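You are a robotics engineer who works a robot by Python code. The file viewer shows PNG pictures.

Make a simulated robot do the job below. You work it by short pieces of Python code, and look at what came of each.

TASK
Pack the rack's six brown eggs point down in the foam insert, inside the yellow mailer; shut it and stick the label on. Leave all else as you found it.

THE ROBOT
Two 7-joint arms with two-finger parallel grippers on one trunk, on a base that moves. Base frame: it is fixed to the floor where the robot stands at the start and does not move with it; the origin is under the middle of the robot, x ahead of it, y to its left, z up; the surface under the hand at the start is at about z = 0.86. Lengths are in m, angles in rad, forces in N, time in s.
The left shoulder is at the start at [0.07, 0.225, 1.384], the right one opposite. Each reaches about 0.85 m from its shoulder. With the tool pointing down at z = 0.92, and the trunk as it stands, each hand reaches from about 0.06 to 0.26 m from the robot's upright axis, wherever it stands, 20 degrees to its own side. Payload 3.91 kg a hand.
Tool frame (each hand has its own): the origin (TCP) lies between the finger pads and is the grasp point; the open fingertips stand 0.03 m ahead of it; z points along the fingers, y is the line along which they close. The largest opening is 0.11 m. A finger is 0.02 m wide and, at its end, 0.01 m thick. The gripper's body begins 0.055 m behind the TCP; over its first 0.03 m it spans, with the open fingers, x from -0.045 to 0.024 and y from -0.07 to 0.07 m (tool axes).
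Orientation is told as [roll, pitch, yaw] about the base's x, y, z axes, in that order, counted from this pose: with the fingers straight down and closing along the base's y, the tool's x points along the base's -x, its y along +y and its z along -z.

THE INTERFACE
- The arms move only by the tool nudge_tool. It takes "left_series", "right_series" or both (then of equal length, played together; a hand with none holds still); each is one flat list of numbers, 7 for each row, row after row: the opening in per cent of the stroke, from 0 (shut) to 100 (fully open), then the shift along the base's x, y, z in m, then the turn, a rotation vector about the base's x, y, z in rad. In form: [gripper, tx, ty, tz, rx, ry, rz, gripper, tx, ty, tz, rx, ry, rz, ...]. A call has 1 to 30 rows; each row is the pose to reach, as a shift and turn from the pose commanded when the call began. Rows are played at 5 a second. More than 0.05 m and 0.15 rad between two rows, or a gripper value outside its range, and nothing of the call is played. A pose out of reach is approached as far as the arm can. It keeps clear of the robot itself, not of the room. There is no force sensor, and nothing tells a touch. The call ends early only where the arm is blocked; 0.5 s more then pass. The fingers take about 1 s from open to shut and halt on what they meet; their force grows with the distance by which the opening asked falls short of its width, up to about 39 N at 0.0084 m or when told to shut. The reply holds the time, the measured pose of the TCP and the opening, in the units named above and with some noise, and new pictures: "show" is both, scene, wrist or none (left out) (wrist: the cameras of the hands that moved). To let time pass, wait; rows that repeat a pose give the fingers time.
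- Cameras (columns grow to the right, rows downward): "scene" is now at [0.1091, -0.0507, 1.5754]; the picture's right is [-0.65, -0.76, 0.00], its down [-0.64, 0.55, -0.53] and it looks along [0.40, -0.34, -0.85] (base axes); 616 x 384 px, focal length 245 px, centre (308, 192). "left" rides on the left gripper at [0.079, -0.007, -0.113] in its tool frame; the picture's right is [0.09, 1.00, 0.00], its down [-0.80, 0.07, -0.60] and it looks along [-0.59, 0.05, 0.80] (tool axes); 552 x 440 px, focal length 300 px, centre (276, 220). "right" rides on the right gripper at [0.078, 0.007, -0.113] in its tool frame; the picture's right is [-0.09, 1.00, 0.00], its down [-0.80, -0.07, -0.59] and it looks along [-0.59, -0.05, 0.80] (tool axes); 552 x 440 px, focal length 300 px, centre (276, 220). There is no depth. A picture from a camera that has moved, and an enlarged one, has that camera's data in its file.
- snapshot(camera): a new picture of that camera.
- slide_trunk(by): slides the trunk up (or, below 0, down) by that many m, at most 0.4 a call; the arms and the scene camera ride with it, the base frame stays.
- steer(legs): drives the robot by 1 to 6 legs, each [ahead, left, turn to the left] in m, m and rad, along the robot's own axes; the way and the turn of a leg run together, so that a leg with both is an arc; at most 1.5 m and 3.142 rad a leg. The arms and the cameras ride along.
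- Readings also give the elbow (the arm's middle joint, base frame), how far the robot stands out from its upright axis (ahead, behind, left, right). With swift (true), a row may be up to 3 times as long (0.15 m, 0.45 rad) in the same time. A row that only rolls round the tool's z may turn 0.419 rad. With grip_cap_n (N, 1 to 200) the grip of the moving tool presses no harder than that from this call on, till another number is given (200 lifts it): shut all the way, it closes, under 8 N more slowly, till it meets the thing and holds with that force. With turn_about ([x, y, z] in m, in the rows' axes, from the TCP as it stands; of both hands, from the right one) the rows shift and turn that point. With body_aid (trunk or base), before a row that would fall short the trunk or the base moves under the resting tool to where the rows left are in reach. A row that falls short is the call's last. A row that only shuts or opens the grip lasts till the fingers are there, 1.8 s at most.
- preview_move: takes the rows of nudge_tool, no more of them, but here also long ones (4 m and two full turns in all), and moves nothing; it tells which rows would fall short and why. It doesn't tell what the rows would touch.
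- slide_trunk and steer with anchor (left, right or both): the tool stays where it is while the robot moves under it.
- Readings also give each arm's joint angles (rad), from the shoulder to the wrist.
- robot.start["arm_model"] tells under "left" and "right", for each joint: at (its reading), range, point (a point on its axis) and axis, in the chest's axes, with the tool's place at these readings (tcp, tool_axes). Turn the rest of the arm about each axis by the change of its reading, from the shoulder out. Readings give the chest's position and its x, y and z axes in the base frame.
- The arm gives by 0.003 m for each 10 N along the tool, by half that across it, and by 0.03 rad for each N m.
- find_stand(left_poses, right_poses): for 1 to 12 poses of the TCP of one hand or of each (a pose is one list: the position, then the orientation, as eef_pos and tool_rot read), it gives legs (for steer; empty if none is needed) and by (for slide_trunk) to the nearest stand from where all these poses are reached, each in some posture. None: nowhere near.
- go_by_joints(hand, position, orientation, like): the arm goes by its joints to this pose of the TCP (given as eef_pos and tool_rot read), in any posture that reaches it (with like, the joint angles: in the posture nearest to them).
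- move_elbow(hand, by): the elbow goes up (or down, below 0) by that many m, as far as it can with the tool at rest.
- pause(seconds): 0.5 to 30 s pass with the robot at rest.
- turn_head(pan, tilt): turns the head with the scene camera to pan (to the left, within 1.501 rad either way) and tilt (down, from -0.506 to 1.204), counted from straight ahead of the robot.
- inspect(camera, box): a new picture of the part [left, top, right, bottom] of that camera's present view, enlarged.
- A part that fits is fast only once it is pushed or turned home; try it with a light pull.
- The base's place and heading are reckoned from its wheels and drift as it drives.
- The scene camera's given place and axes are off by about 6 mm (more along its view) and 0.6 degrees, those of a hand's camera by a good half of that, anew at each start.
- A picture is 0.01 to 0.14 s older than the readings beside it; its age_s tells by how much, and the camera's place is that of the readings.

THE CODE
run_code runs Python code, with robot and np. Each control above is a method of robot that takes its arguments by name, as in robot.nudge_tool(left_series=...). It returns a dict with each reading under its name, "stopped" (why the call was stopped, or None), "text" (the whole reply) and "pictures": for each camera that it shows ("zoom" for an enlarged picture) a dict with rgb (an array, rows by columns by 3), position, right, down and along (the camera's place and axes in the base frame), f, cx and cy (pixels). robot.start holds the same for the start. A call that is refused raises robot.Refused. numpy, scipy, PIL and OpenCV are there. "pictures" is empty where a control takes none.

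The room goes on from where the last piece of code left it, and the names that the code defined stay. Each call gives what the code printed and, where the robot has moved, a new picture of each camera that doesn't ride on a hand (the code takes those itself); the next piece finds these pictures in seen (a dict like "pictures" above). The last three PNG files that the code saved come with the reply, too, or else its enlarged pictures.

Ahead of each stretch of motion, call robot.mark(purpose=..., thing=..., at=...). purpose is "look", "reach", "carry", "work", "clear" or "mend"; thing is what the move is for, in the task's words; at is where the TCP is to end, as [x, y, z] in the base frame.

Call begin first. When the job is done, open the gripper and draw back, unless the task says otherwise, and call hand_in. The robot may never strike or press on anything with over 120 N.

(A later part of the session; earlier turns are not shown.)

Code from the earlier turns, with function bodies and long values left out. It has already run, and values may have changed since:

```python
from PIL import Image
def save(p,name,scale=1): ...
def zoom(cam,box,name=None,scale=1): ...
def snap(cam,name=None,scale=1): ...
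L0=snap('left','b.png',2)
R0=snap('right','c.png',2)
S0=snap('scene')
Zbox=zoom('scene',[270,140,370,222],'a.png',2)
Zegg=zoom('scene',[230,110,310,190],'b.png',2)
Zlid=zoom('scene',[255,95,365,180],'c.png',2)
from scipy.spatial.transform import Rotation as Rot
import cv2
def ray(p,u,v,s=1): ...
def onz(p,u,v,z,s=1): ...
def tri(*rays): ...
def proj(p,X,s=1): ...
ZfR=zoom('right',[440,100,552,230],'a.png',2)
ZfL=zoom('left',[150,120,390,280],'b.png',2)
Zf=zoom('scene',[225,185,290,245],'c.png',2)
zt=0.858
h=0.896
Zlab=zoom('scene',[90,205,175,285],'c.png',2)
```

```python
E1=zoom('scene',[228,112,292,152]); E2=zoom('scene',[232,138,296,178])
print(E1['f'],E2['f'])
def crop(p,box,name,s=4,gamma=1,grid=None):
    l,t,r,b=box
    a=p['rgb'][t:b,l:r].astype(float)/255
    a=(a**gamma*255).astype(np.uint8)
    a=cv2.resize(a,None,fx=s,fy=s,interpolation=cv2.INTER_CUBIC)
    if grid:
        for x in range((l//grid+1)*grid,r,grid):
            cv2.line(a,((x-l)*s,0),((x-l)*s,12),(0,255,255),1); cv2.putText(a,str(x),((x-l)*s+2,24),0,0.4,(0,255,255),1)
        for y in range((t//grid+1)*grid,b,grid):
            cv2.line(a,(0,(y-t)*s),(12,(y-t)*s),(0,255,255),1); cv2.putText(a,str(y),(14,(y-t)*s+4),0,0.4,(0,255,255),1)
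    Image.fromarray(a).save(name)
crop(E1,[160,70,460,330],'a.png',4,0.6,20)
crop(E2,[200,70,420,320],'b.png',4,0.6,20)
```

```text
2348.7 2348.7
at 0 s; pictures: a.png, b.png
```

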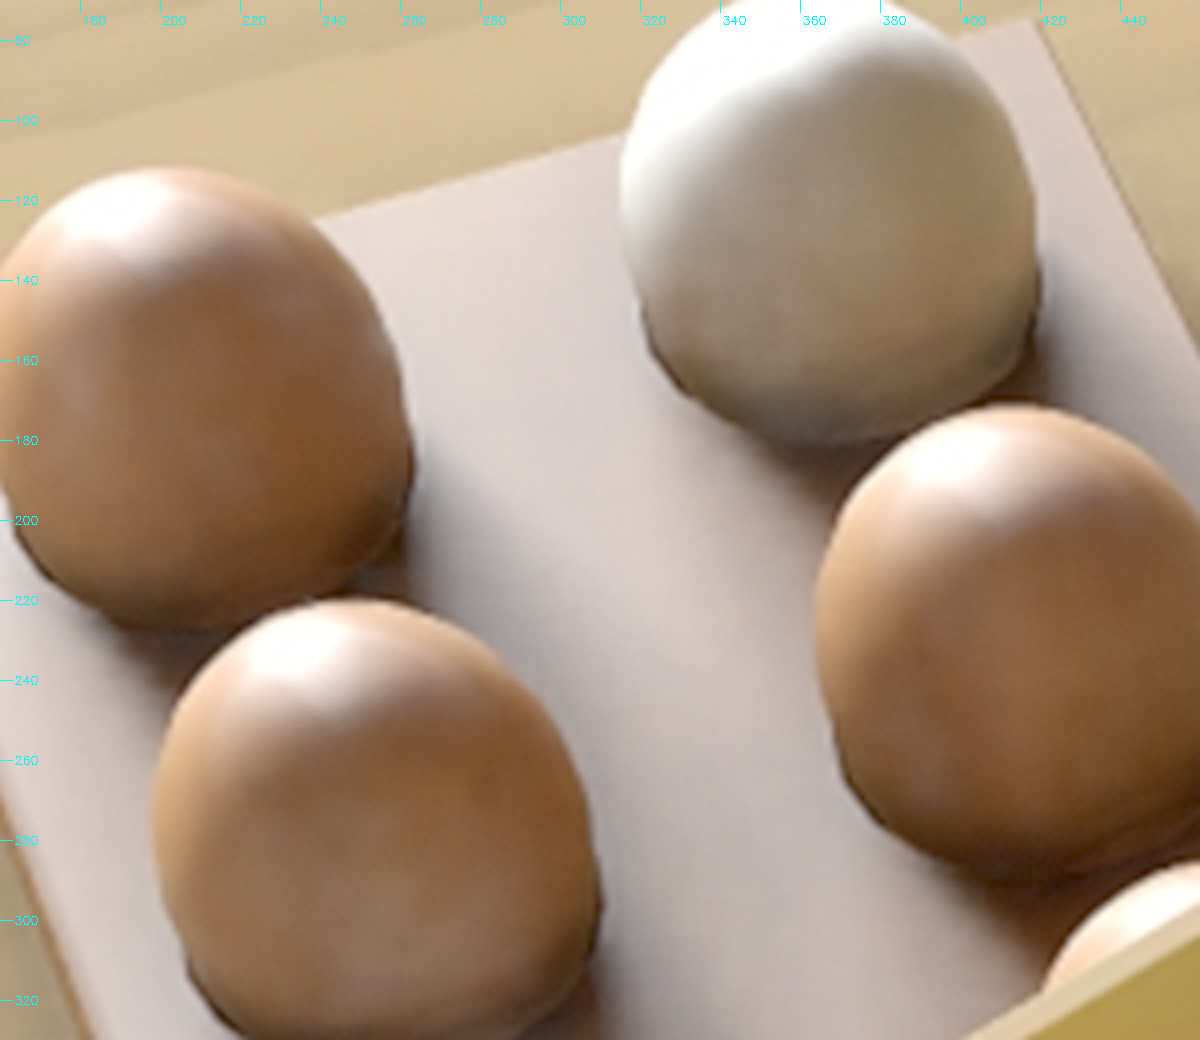

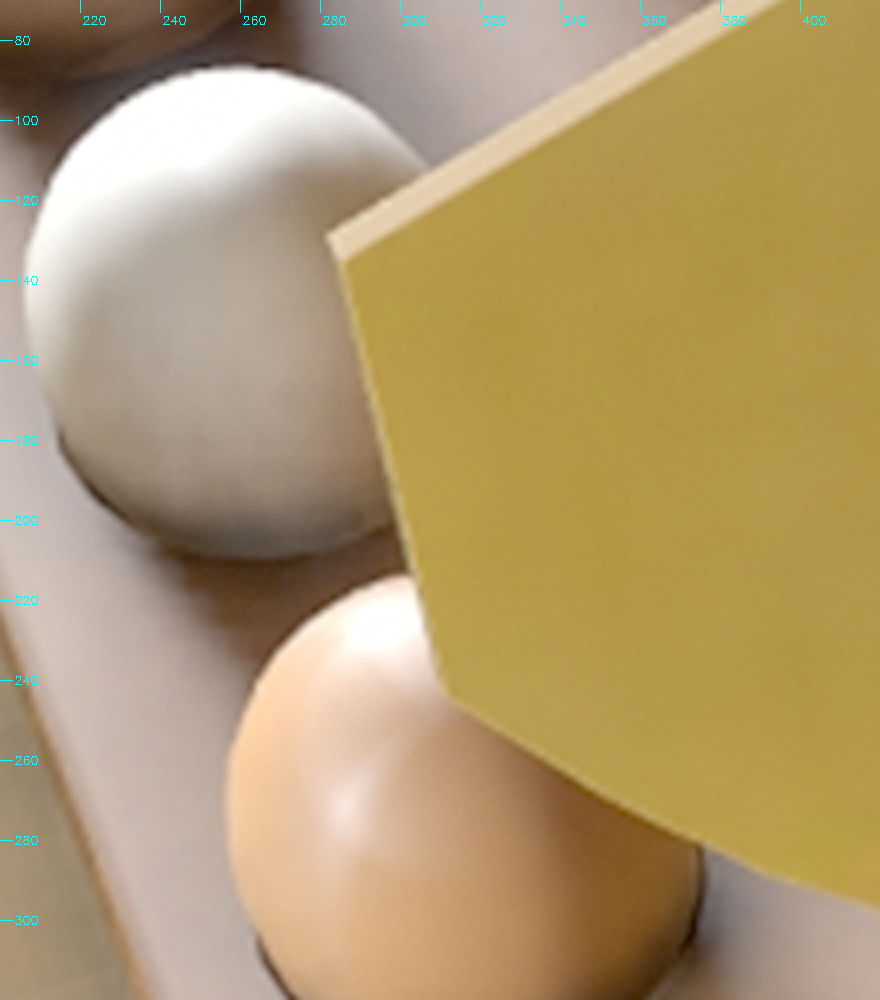

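```python
from scipy.optimize import least_squares
from scipy.ndimage import map_coordinates, gaussian_filter
def edgepts(p,c,rx,ry,angs,band=7):
    img=np.stack([gaussian_filter(p['rgb'][...,k].astype(float),0.7) for k in range(3)],-1)
    out=[]
    for a in np.radians(angs):
        d=np.array([np.cos(a),-np.sin(a)]); r0=1/np.sqrt((d[0]/rx)**2+(d[1]/ry)**2)
        rs=np.arange(r0-band,r0+band,0.1); P=np.array(c)+rs[:,None]*d
        V=np.stack([map_coordinates(img[...,k],[P[:,1],P[:,0]],order=3,prefilter=False) for k in range(3)],-1)
        g=np.linalg.norm(np.gradient(V,axis=0),axis=1); out.append(P[g.argmax()])
    return np.array(out)
def eggsil(p,c,r,at,ab):
    th=np.linspace(0,2*np.pi,90)[:,None]; ph=np.linspace(-np.pi/2,np.pi/2,90)[None]
    z=np.where(ph>0,at,ab)*np.sin(ph)+0*th
    X=np.stack([r*np.cos(ph)*np.cos(th),r*np.cos(ph)*np.sin(th),z],-1).reshape(-1,3)+c
    return proj(p,X)
def sil_res(p,pts,c,r,at,ab):
    uv=eggsil(p,c,r,at,ab); from scipy.spatial import ConvexHull
    h=ConvexHull(uv); return (pts@h.equations[:,:2].T+h.equations[:,2]).max(1)
vis={1:E1['rgb'].copy(),2:E2['rgb'].copy()}
for k,p,c,angs in [(1,E1,(208,170),range(0,200,5)),(1,E1,(253,278),range(0,200,5)),(1,E1,(417,230),range(0,200,5)),(1,E1,(367,123),range(0,200,5)),(2,E2,(261,148),range(45,200,5)),(2,E2,(315,273),range(105,205,5))]:
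    pts=edgepts(p,c,54,58,list(angs))+0.5
    for q in pts: vis[k][int(q[1]),int(q[0])]=(0,0,255)
    c0=onz(p,*c,0.895)
    f=lambda x: sil_res(p,pts,np.array([x[0],x[1],0.895]),x[2],x[3],0.028)
    s=least_squares(f,[c0[0],c0[1],0.022,0.028],loss='soft_l1',f_scale=0.3,x_scale=0.001,diff_step=1e-4)
    print(s.x,s.x[3]/s.x[2],np.median(abs(s.fun)))
save({'rgb':vis[1]},'a.png',2)
```

```text
[ 0.7941 -0.3384  0.021   0.0253] 1.2020345106666466 0.19891571412668085
[ 0.7319 -0.3186  0.021   0.0257] 1.2236666924996518 0.1614944361326991
[ 0.7111 -0.3825  0.021   0.0262] 1.2477186107932863 0.16554538371892136
[ 0.7735 -0.4025  0.0211  0.0257] 1.2175344744290235 0.14375885131642008
[ 0.671  -0.2993  0.0209  0.024 ] 1.1473357879316959 0.16348142341766447
[ 0.6076 -0.2783  0.0206  0.0264] 1.2801094397506634 0.10192556824324583
at 0 s; pictures: a.png
```

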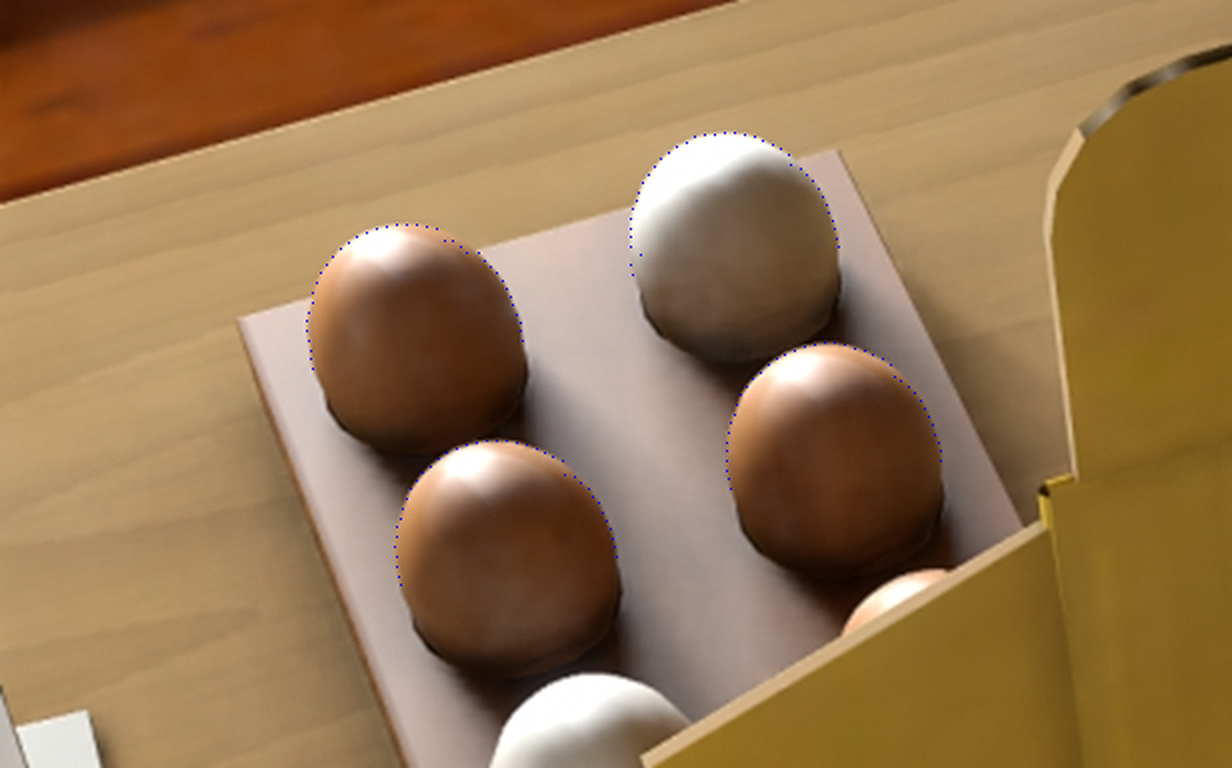

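```python
TH=np.radians(-17.8)
U=np.array([np.cos(TH),np.sin(TH),0]);V=np.array([-np.sin(TH),np.cos(TH),0]);Z=np.array([0,0,1.])
TB=np.stack([U,V,Z],1)
def T(X): return np.array(X)@TB
def B(X): return np.array(X)@TB.T
def onplane(p,u,v,n,c,s=1):
    o,d=ray(p,u,v,s); return o+d*(c-o@n)/(d@n)
print('box top',[T(onz(Zbox,*uv,.933,2)) for uv in [(432,622),(1042,402),(836,94),(265,280)]])
hl=T(onz(Zlid,402,672,.933,2));hr=T(onz(Zlid,897,503,.933,2));print('hinge',hl,hr)
tr=T(onplane(Zlid,940,212,V,hr[1],2));print('top right',tr,np.linalg.norm(tr-hr),np.degrees(np.arctan2(tr[0]-hr[0],tr[2]-hr[2])))
tl=T(onplane(Zlid,372,380,V,hl[1],2));print('top left',tl,np.linalg.norm(tl-hl))
print('tuck right edge',T(onplane(Zlid,950,95,V,hr[1]+0.003,2)))
n=np.cross(B(tr-hr),V);n/=np.linalg.norm(n);c=B(hr)@n
for nm,uv in dict(tl=(372,380),tuckL=(420,186),tuckR=(900,50),tuckLe=(370,240),dustL1=(178,512),dustL2=(207,618),dustL0=(365,400),dustL3=(300,668),dustL4=(370,677)).items():
    X=onplane(Zlid,*uv,n,c,2);print(nm,T(X), (T(X)-hr)@(tr-hr)/np.linalg.norm(tr-hr))
ZR2=zoom('right',[170,40,380,280],'a.png',2)
ZR3=zoom('right',[440,220,552,360],'b.png',2)
```

```text
box top [array([ 0.4499, -0.129 ,  0.933 ]), array([ 0.4484, -0.3504,  0.933 ]), array([ 0.5978, -0.3491,  0.933 ]), array([ 0.5986, -0.1256,  0.933 ])]
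hinge [ 0.5958 -0.1378  0.933 ] [ 0.5985 -0.3401  0.933 ]
top right [ 0.6023 -0.3401  1.0719] 0.13894374719664715 1.6034554082064232
top left [ 0.5883 -0.1378  1.0875] 0.15470610518409986
tuck right edge [ 0.6032 -0.3371  1.1188]
tl [ 0.6024 -0.1415  1.0729] 0.13998221596573426
tuckL [ 0.6043 -0.163   1.1403] 0.20740037143313944
tuckR [ 0.6043 -0.3174  1.1405] 0.2075768044987555
tuckLe [ 0.6039 -0.1463  1.1264] 0.19344517757679566
dustL1 [ 0.6015 -0.0733  1.0425] 0.10951814256114824
dustL2 [ 0.6001 -0.0742  0.9903] 0.057292714607507685
dustL0 [ 0.6022 -0.1384  1.0656] 0.13265639768151408
dustL3 [ 0.5989 -0.1019  0.9499] 0.016926392092410723
dustL4 [ 0.5984 -0.1264  0.9327] -0.00033063240635779884
at 0 s; pictures: a.png, b.png
```

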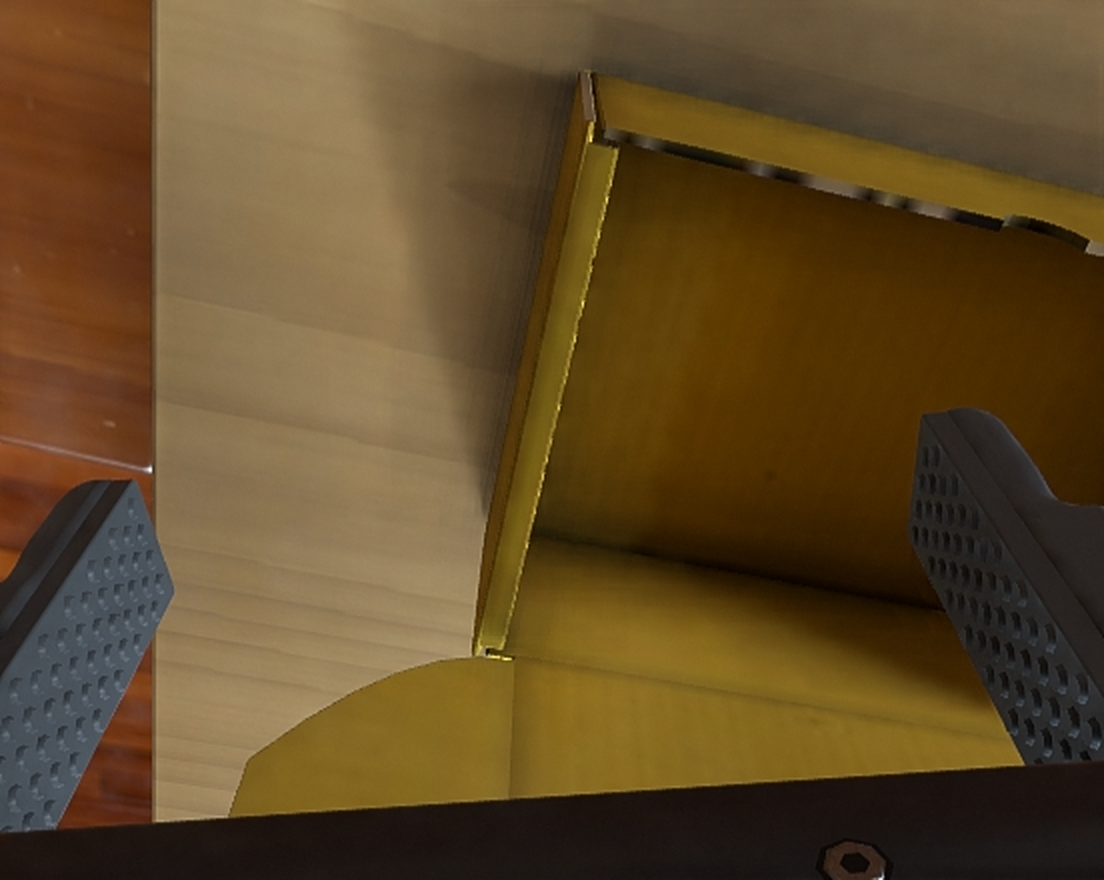

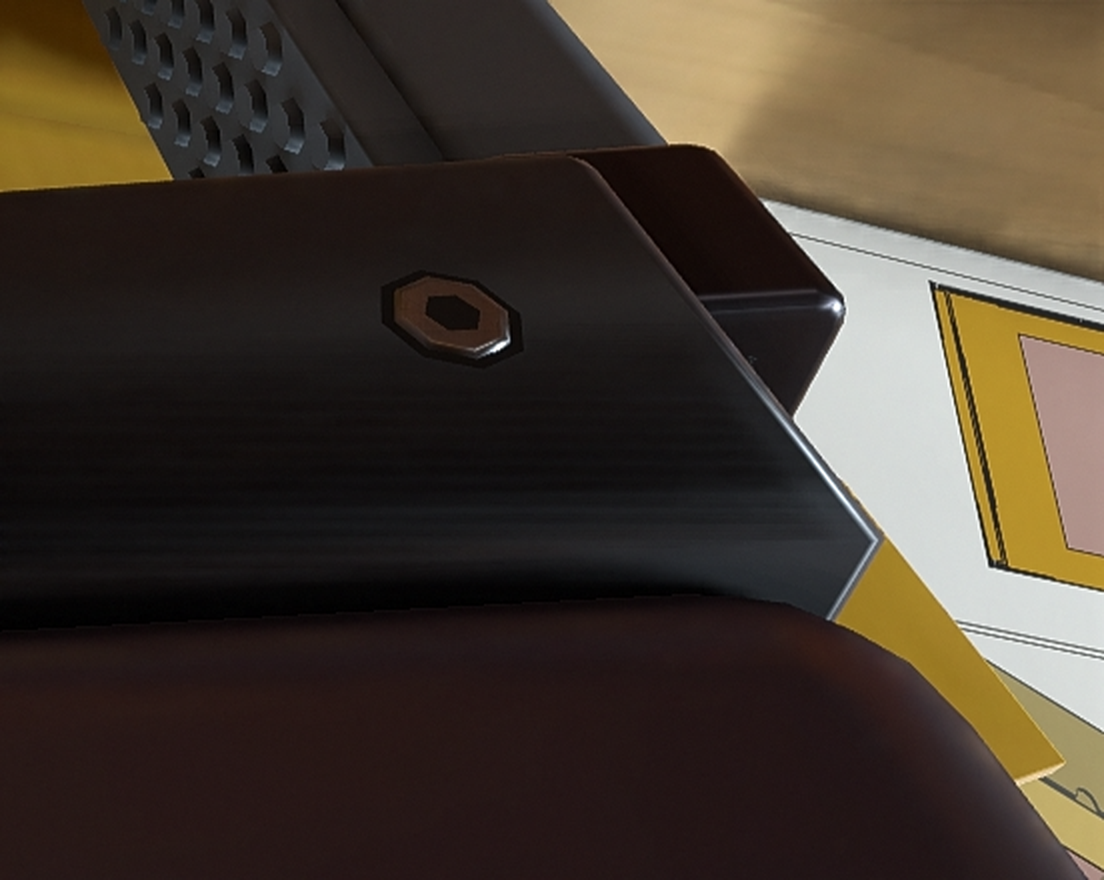

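```python
Zs1=zoom('scene',[90,230,300,340],'a.png',2)
Zs2=zoom('scene',[270,190,430,290],'b.png',2)
Zs3=zoom('left',[330,40,552,240],'c.png',2)
```

```text
at 0 s; pictures: a.png, b.png, c.png
```

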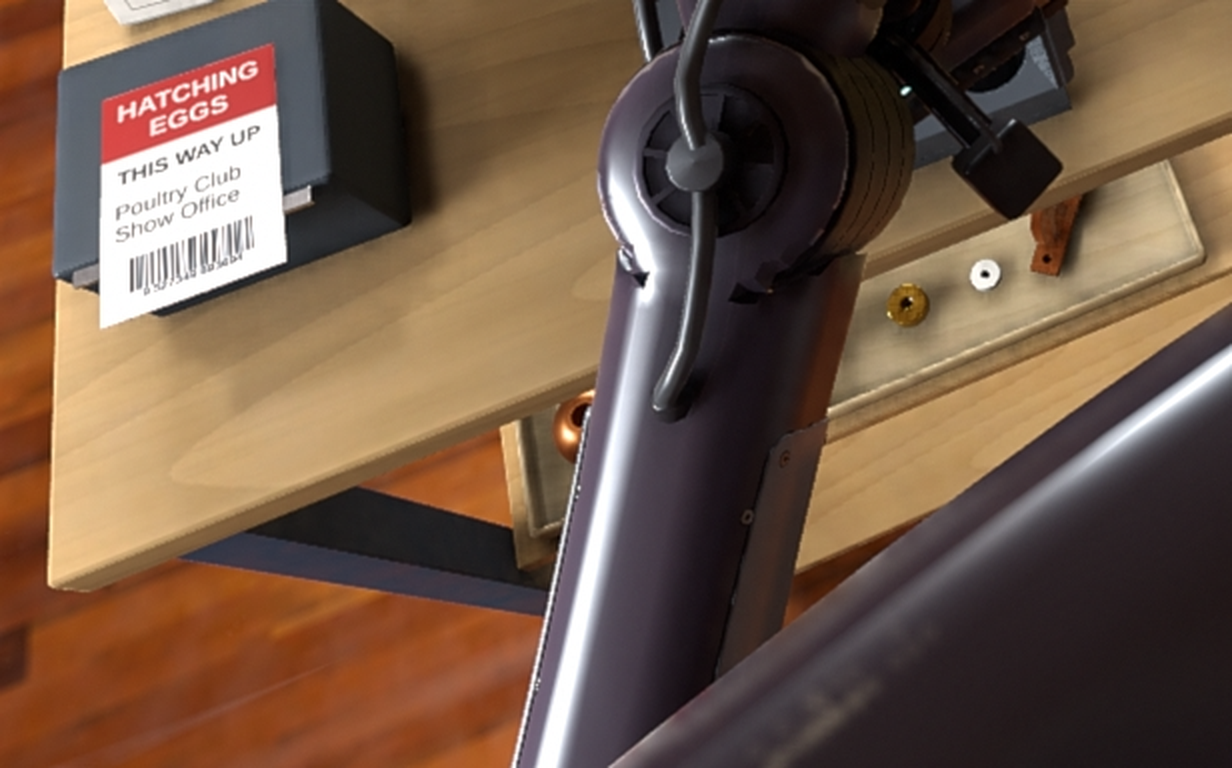

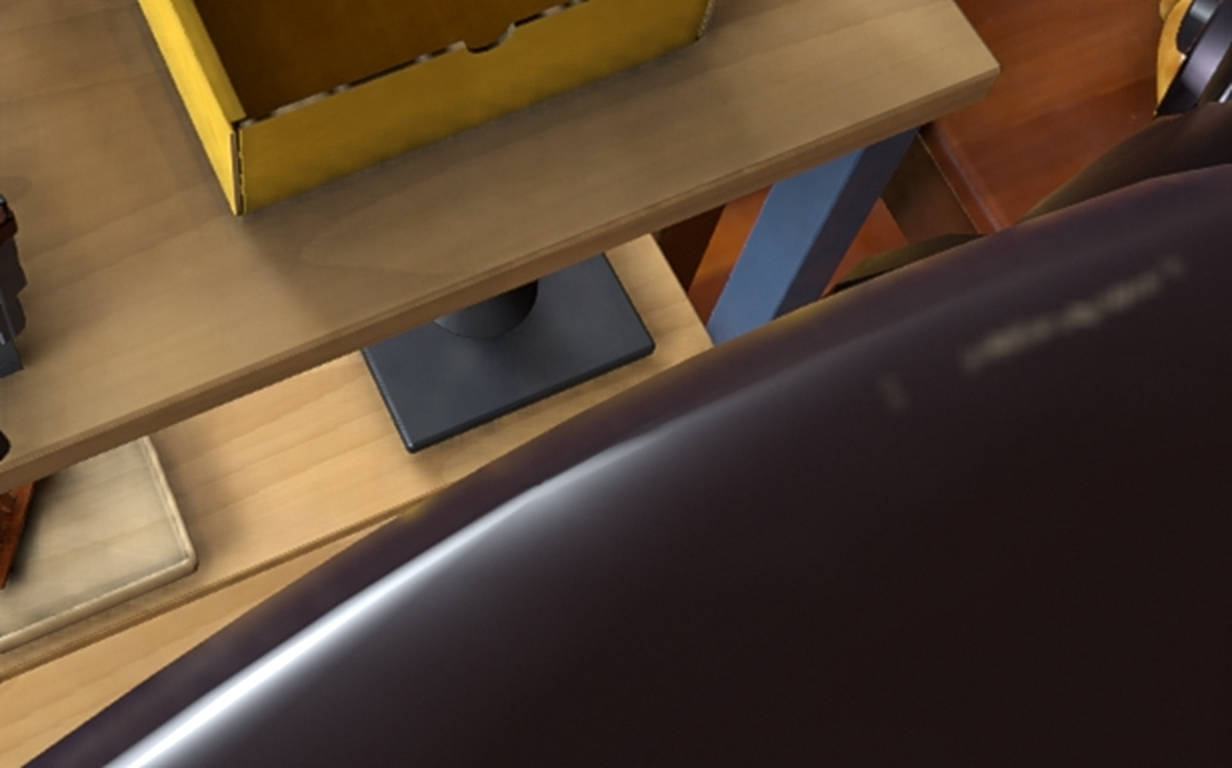

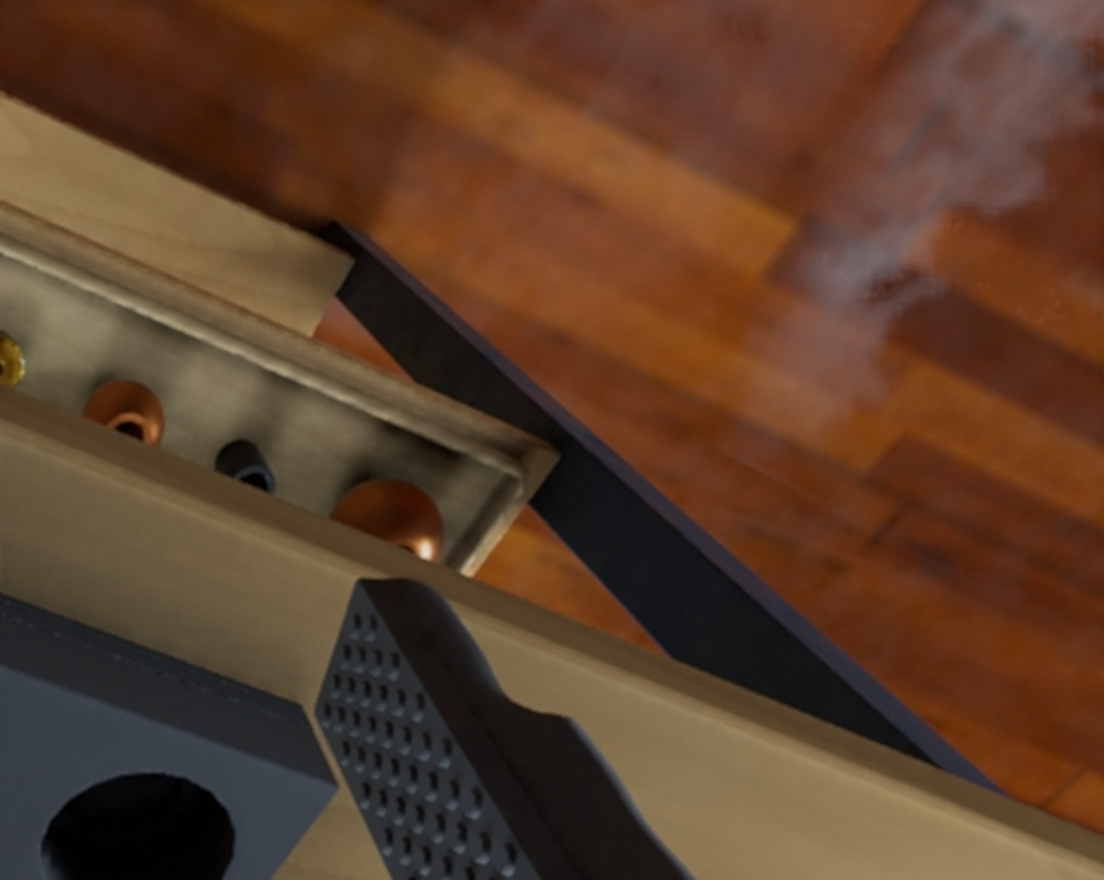

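```python
print('leg foot',T(onz(Zs3,333,221,0,2)))
print('shelf corner',T(tri(ray(Zs3,560,455,2),ray(Zs1,545,590,2))[0]))
print('disp',[T(onz(Zlab,*uv,0.858,2)) for uv in [(880,508),(853,215),(465,657)]])
d0=T(onz(Zlab,880,508,0.858,2))
print('disp top', T(onplane(Zlab,748,432,V,d0[1],2)),T(onplane(Zlab,730,116,V,d0[1],2)))
for h in (0.95,0.96):
    print('label',[T(onz(Zlab,*uv,h,2)) for uv in [(373,677),(678,567),(656,210),(375,304)]])
print('card bottom',T(onz(Zlab,405,181,0.858,2)),T(onz(Zegg,330,703,0.858,2)),T(onz(Zegg,256,375,0.858,2)))
AM=robot.start['arm_model']
def rotm(a,t):
    a=np.array(a)/np.linalg.norm(a);K=np.array([[0,-a[2],a[1]],[a[2],0,-a[0]],[-a[1],a[0],0]])
    return np.eye(3)+np.sin(t)*K+(1-np.cos(t))*K@K
class Arm:
    def __init__(s,h):
        m=AM[h]; s.h=h; s.q0=np.array(m['at']); s.rng=np.array(m['range']); s.P=np.array(m['point']); s.A=np.array(m['axis']); s.A/=np.linalg.norm(s.A,axis=1)[:,None]
        s.tcp=np.array(m['tcp']); s.R0=Rot.from_matrix(np.array(m['tool_axes']).T).as_matrix()
    def fk(s,q,ch):
        cp,cR=ch; R=cR.copy(); t=cp.copy(); P=[];A=[]
        for i in range(7):
            P.append(R@s.P[i]+t); A.append(R@s.A[i])
            Ri=rotm(s.A[i],q[i]-s.q0[i]); t=t+R@(s.P[i]-Ri@s.P[i]); R=R@Ri
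        return R@s.tcp+t,R@s.R0,np.array(P),np.array(A)
    def ik(s,p,Rt,ch,q,it=60,mid=0.0,marg=0.03):
        q=np.array(q,float); lo=s.rng[:,0]+marg; hi=s.rng[:,1]-marg
        for k in range(it):
            x,R,P,A=s.fk(q,ch); e=np.r_[p-x,0.3*Rot.from_matrix(Rt@R.T).as_rotvec()]
            if np.linalg.norm(e)<2e-5 and (mid==0 or k>25): break
            J=np.vstack([np.cross(A,x-P).T,0.3*A.T]); free=np.ones(7)
            for _ in range(3):
                Jf=J*free; Ji=Jf.T@np.linalg.inv(Jf@Jf.T+1e-4*np.eye(6)); dq=Ji@e
                if mid and k<25:
                    c=(q-(lo+hi)/2)/((hi-lo)/2); dq+=(np.eye(7)-Ji@Jf)@(-mid*c**3*free)
                bad=((q<=lo+1e-6)&(dq<0))|((q>=hi-1e-6)&(dq>0))
                if not bad.any(): break
                free[bad]=0
            dq*=min(1,0.3/max(1e-9,abs(dq).max())); q=np.clip(q+dq,lo,hi)
        x,R,P,A=s.fk(q,ch); return q,np.linalg.norm(p-x)+0.3*np.linalg.norm(Rot.from_matrix(Rt@R.T).as_rotvec())
ARM={h:Arm(h) for h in ('left','right')}
RD=np.diag([-1.,1,-1])
def rpy2R(r): return Rot.from_euler('xyz',r).as_matrix()@RD
def R2rpy(R): return Rot.from_matrix(R@RD.T).as_euler('xyz')
def chest(r): return np.array(r['chest position']),np.array(r['chest axes']).T
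st=robot.start
for h in ARM:
    x,R,P,A=ARM[h].fk(st[h+'_joint angles'],chest(st)); print(x,R2rpy(R),st[h+'_eef_pos'],P[3],st[h+'_elbow'])
    print(np.linalg.norm(np.diff(P,axis=0),axis=1), np.linalg.norm(P[3]-P[1]))
```

```text
leg foot [0.4031 0.4421 0.    ]
shelf corner [0.3929 0.4066 0.508 ]
disp [array([0.4885, 0.3048, 0.858 ]), array([0.594, 0.304, 0.858]), array([0.4896, 0.423 , 0.858 ])]
disp top [0.4882 0.3048 0.9305] [0.5966 0.3048 0.9276]
label [array([0.4459, 0.3888, 0.95  ]), array([0.4454, 0.3146, 0.95  ]), array([0.5567, 0.3153, 0.95  ]), array([0.5568, 0.3895, 0.95  ])]
label [array([0.4406, 0.3823, 0.96  ]), array([0.4402, 0.3093, 0.96  ]), array([0.5497, 0.31  , 0.96  ]), array([0.5498, 0.3831, 0.96  ])]
card bottom [0.6645 0.4403 0.858 ] [0.657 0.019 0.858] [0.8247 0.0063 0.858 ]
[ 0.3663 -0.0717  1.017 ] [-0.001  -0.0027 -0.0004] [0.3683, -0.0739, 1.0154] [0.131  0.1772 1.0941] [0.1304, 0.1751, 1.093]
[0.07   0.09   0.2109 0.2857 0.075  0.055 ] 0.3005975033075345
[ 0.3523 -0.4793  1.0958] [-0.0013 -0.003   0.0007] [0.3542, -0.4825, 1.0925] [ 0.126  -0.4725  1.5452] [0.127, -0.4734, 1.547]
[0.07   0.0899 0.211  0.2857 0.0749 0.055 ] 0.3006640534964579
at 0 s; pictures: none, as the robot has not moved
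```

```python
Zh=zoom('scene',[335,60,445,170],'a.png',2)
Zh2=zoom('scene',[335,0,470,110],'b.png',2)
print(Zh['f'],Zh['cx'],Zh['cy'])
Rr=rpy2R(st['right_tool_rot']); pr=np.array(st['right_eef_pos'])
def tool_of(X,p,R): return (np.array(X)-p)@R
# points on planes y=const in tool frame using the right wrist camera
for nm,uv,yy in [('tipL a',(322,343),-.055),('tipL b',(343,402),-.055),('tipR a',(752,305),.055),('tipR b',(746,370),.055)]:
    n=Rr[:,1]; X=onplane(R0,*uv,n,pr@n+yy,2); print(nm,tool_of(X,pr,Rr))
for nm,uv in [('tip outer L',(297,343)),('step L1',(255,398)),('step L2',(220,407)),('top L',(120,532)),('tip outer R',(785,305)),('step R1',(823,352)),('step R2',(855,356)),('top R',(965,485))]:
    n=Rr[:,0]; X=onplane(R0,*uv,n,pr@n+0.01,2); print(nm,tool_of(X,pr,Rr))
for nm,uv in [('rail L',(103,545)),('rail R',(938,490)),('rail L2',(8,668)),('rail R2',(1030,613)),('hous L',(20,690)),('hous R',(1030,640))]:
    n=Rr[:,0]; X=onplane(R0,*uv,n,pr@n+0.024,2); print(nm,tool_of(X,pr,Rr))
```

```text
854.1 21.7 460.8
tipL a [ 0.0161 -0.055   0.0186]
tipL b [-0.0012 -0.055   0.0187]
tipR a [0.0075 0.055  0.0381]
tipR b [-0.0119  0.055   0.0367]
tip outer L [ 0.01   -0.0684  0.0327]
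step L1 [ 0.01   -0.0688  0.0051]
step L2 [ 0.01   -0.076   0.0023]
top L [ 0.01   -0.0758 -0.038 ]
tip outer R [0.01   0.0613 0.0312]
step R1 [0.01   0.0619 0.0058]
step R2 [0.01   0.0677 0.0029]
top R [ 0.01    0.068  -0.0402]
rail L [ 0.024  -0.06   -0.0557]
rail R [ 0.024   0.0521 -0.0556]
rail L2 [ 0.024  -0.0593 -0.0746]
rail R2 [ 0.024   0.0517 -0.0747]
hous L [ 0.024  -0.0557 -0.0775]
hous R [ 0.024   0.0498 -0.0778]
at 0 s; pictures: a.png, b.png
```

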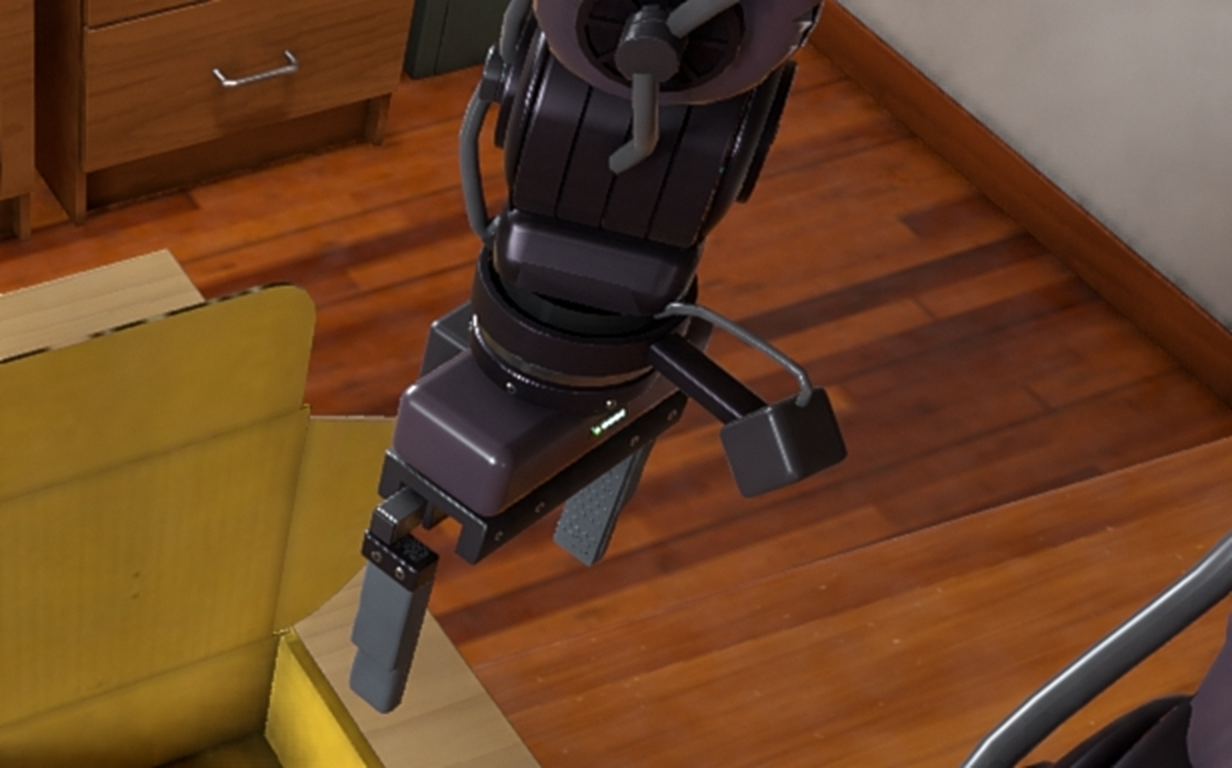

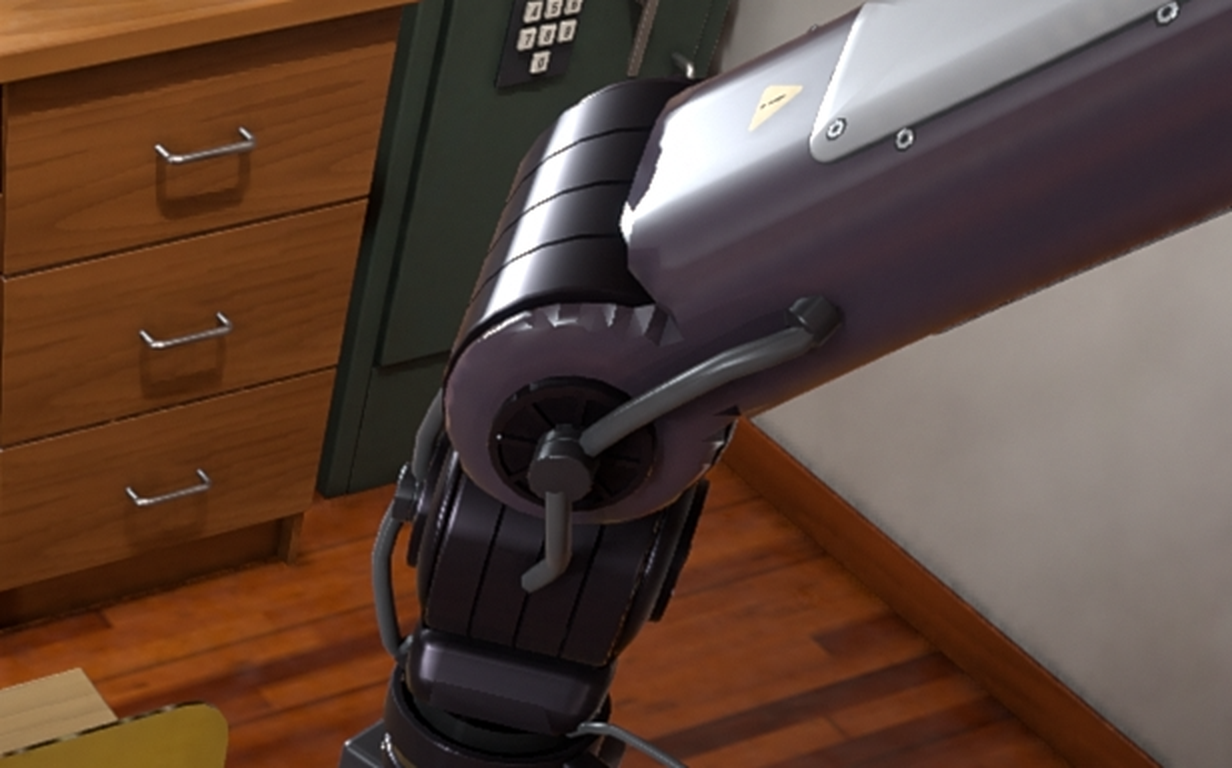

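```python
Zp=zoom('left',[180,160,370,265])
a=(Zp['rgb'].astype(float)/255)**0.4*255
Image.fromarray(cv2.resize(a.astype(np.uint8),None,fx=2,fy=2,interpolation=cv2.INTER_CUBIC)).save('a.png')
FL1=zoom('left',[110,140,202,213]); FL2=zoom('left',[355,155,447,228])
crop(FL1,[0,0,552,440],'b.png',2,0.6,40);crop(FL2,[0,0,552,440],'c.png',2,0.6,40)
```

```text
at 0 s; pictures: a.png, b.png, c.png
```

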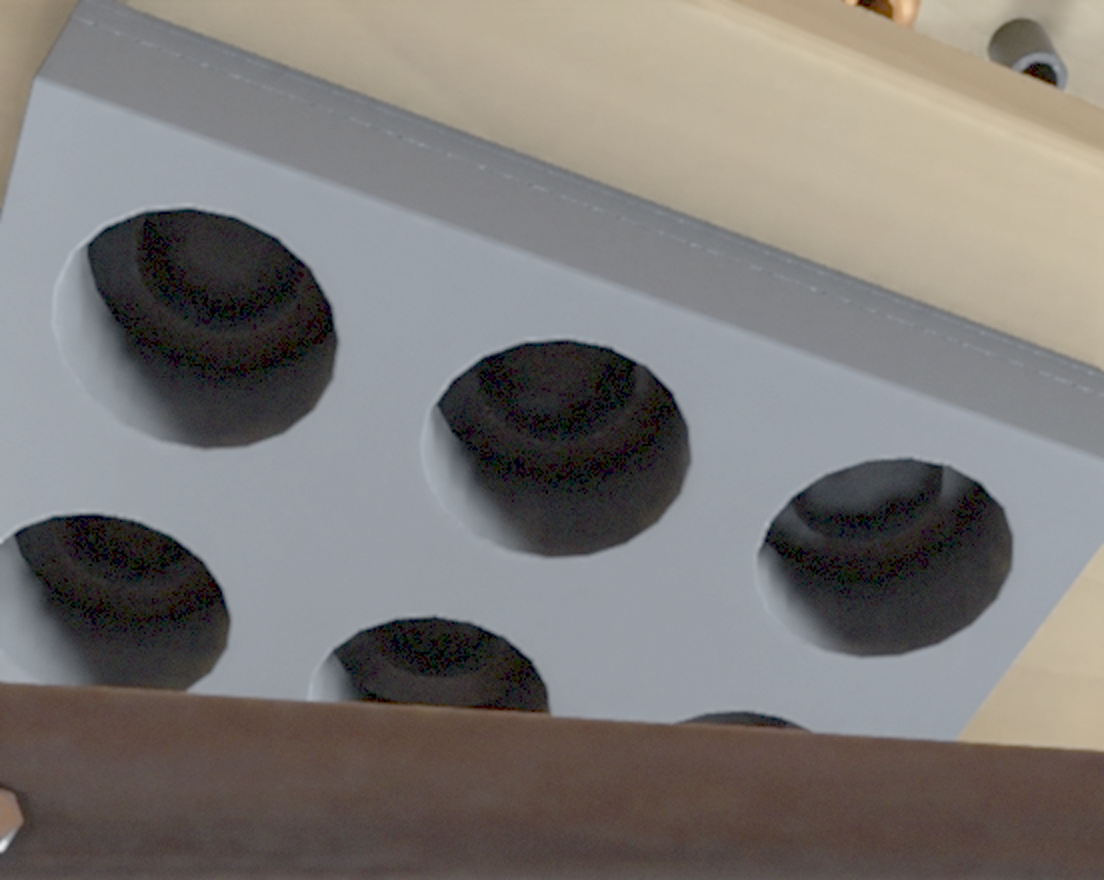

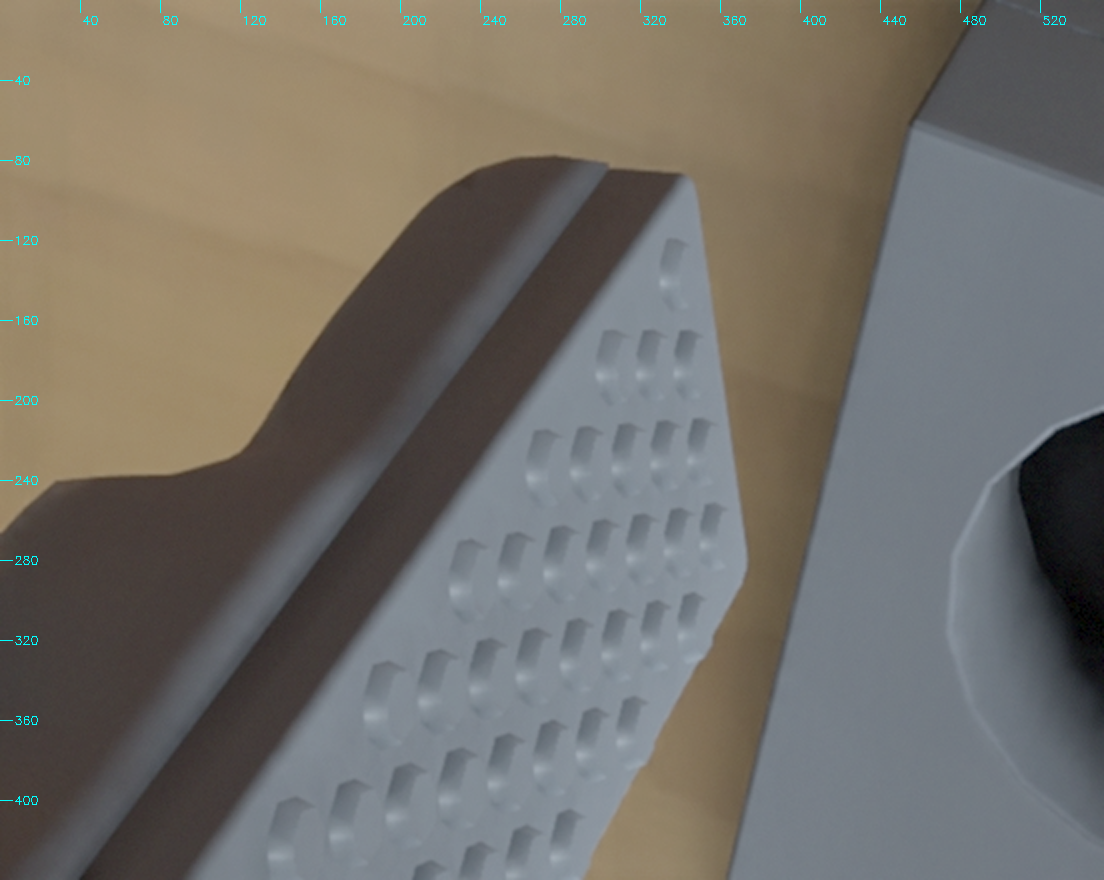

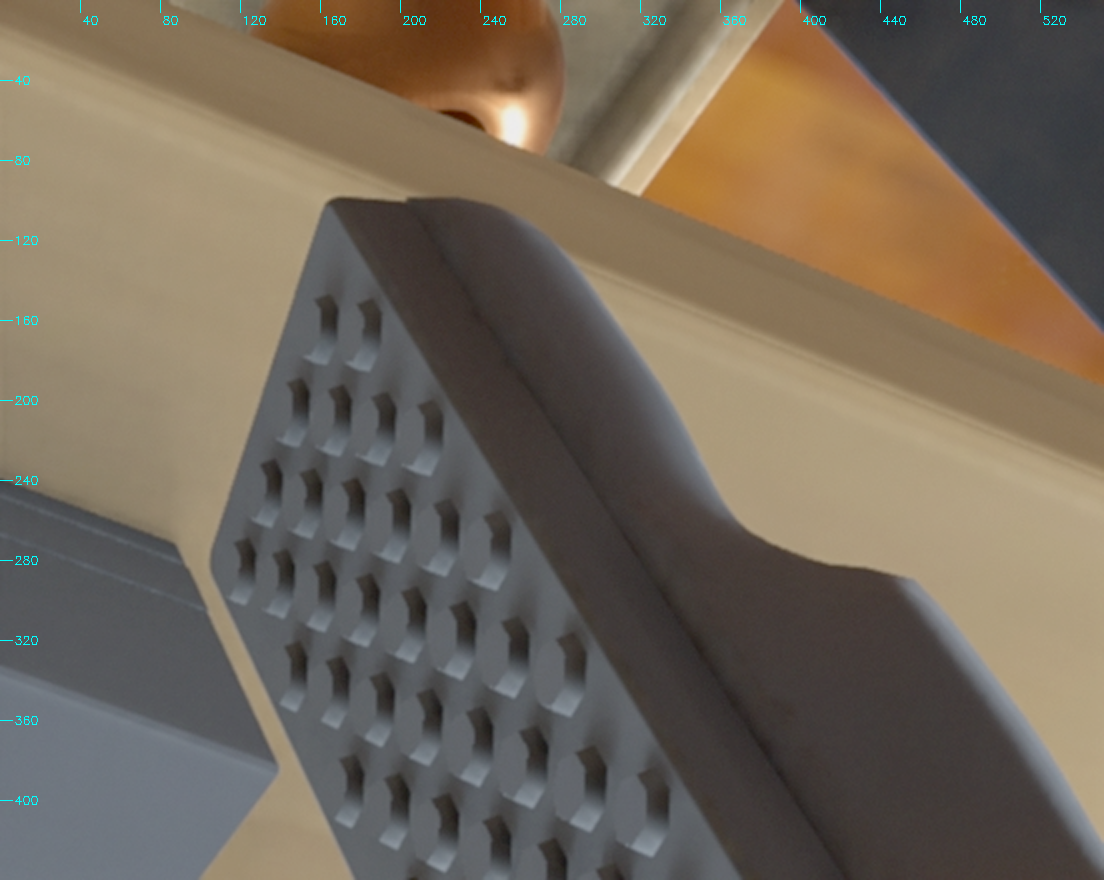

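```python
FR1=zoom('right',[110,155,202,228]); FR2=zoom('right',[355,140,447,213])
crop(FR1,[0,0,552,440],'a.png',2,0.6,40);crop(FR2,[0,0,552,440],'b.png',2,0.6,40)
FS=zoom('scene',[345,112,409,165]); crop(FS,[0,0,616,384],'c.png',2,0.7,40)
```

```text
at 0 s; pictures: a.png, b.png, c.png
```

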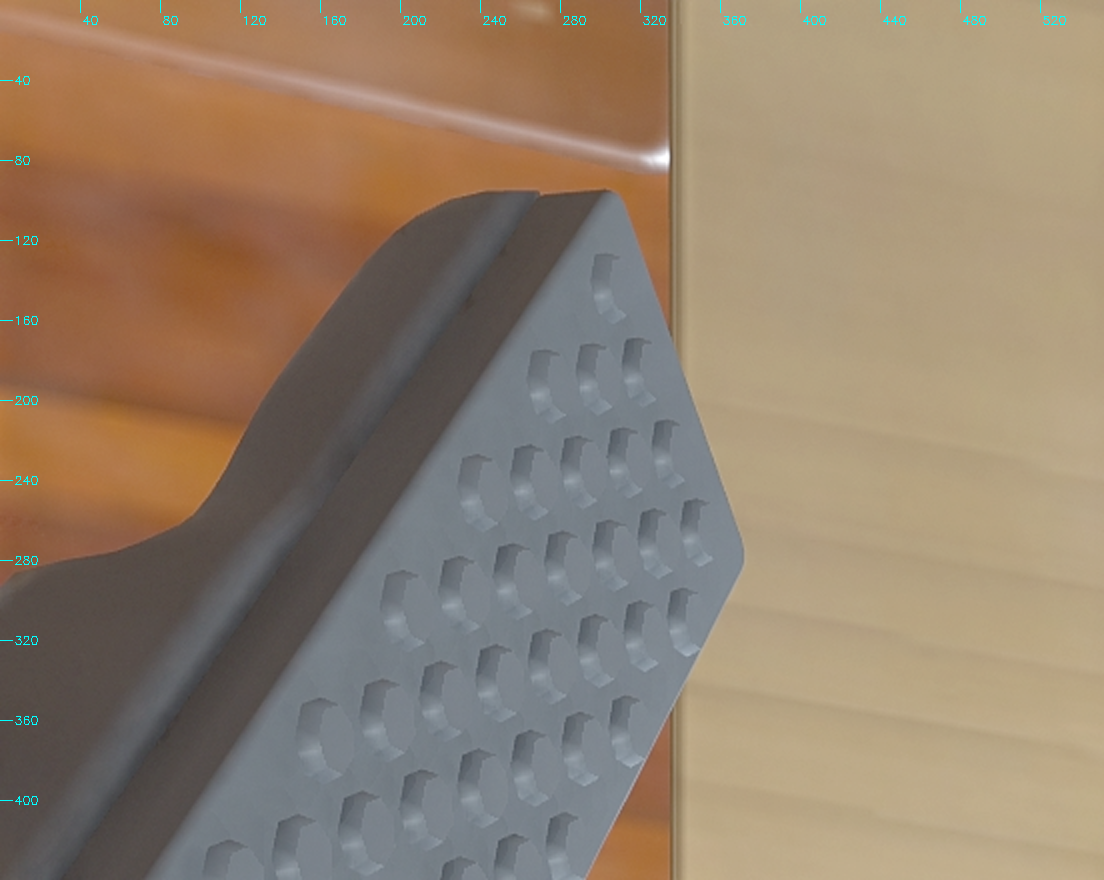

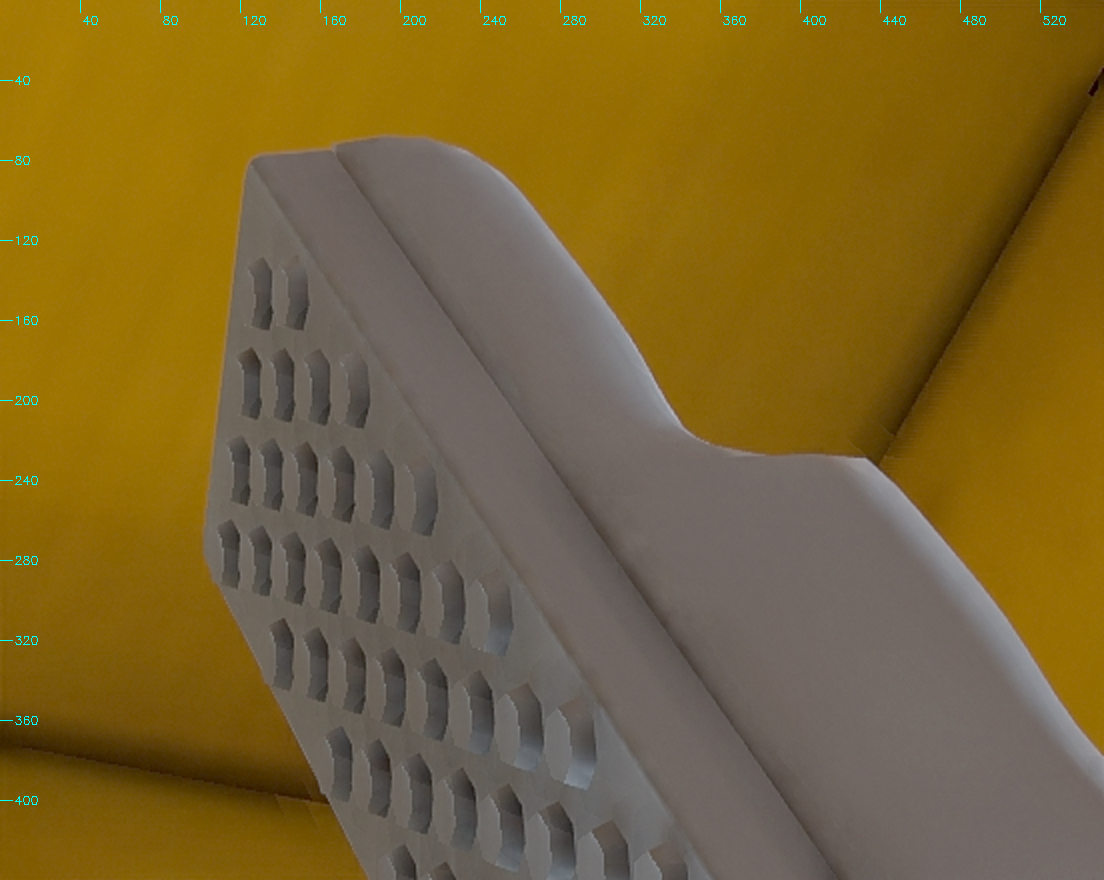

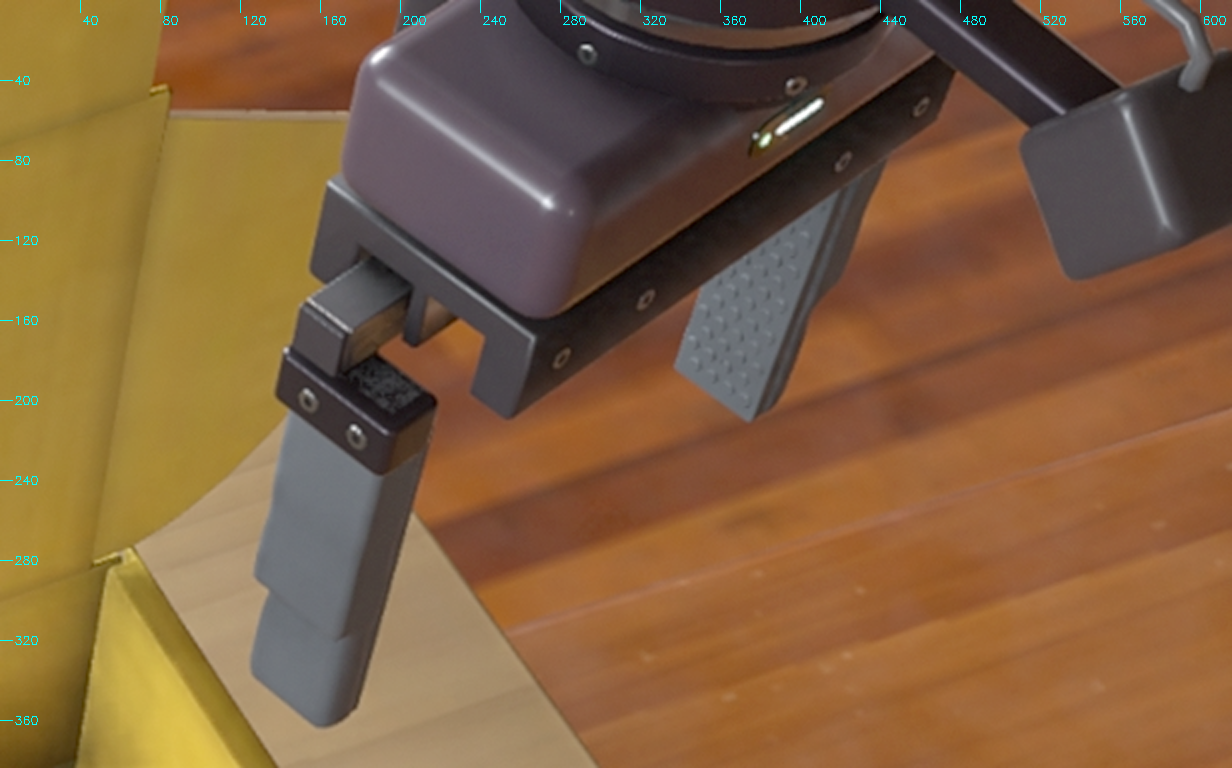

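```python
def campose(p): return np.array(p['position']),np.stack([p['right'],p['down'],p['along']],1)
rs=[robot.snapshot(camera=c) for c in ['left','right']*4]
for r in rs:
    h=list(r['pictures'])[0]; p=r['pictures'][h]; R=rpy2R(r[h+'_tool_rot']); x=np.array(r[h+'_eef_pos']); cp,cR=campose(p)
    print(h,x,r[h+'_tool_rot'],cp,(cp-x)@R,(R.T@cR)[:,2],r['robot x, y, heading'])
```

```text
Traceback (most recent call last):
  File "code15", line 4, in <module>
    h=list(r['pictures'])[0]; p=r['pictures'][h]; R=rpy2R(r[h+'_tool_rot']); x=np.array(r[h+'_eef_pos']); cp,cR=campose(p)
                                                          ~^^^^^^^^^^^^^^^
KeyError: 'left_tool_rot'
at 0 s; pictures: none, as the robot has not moved
```

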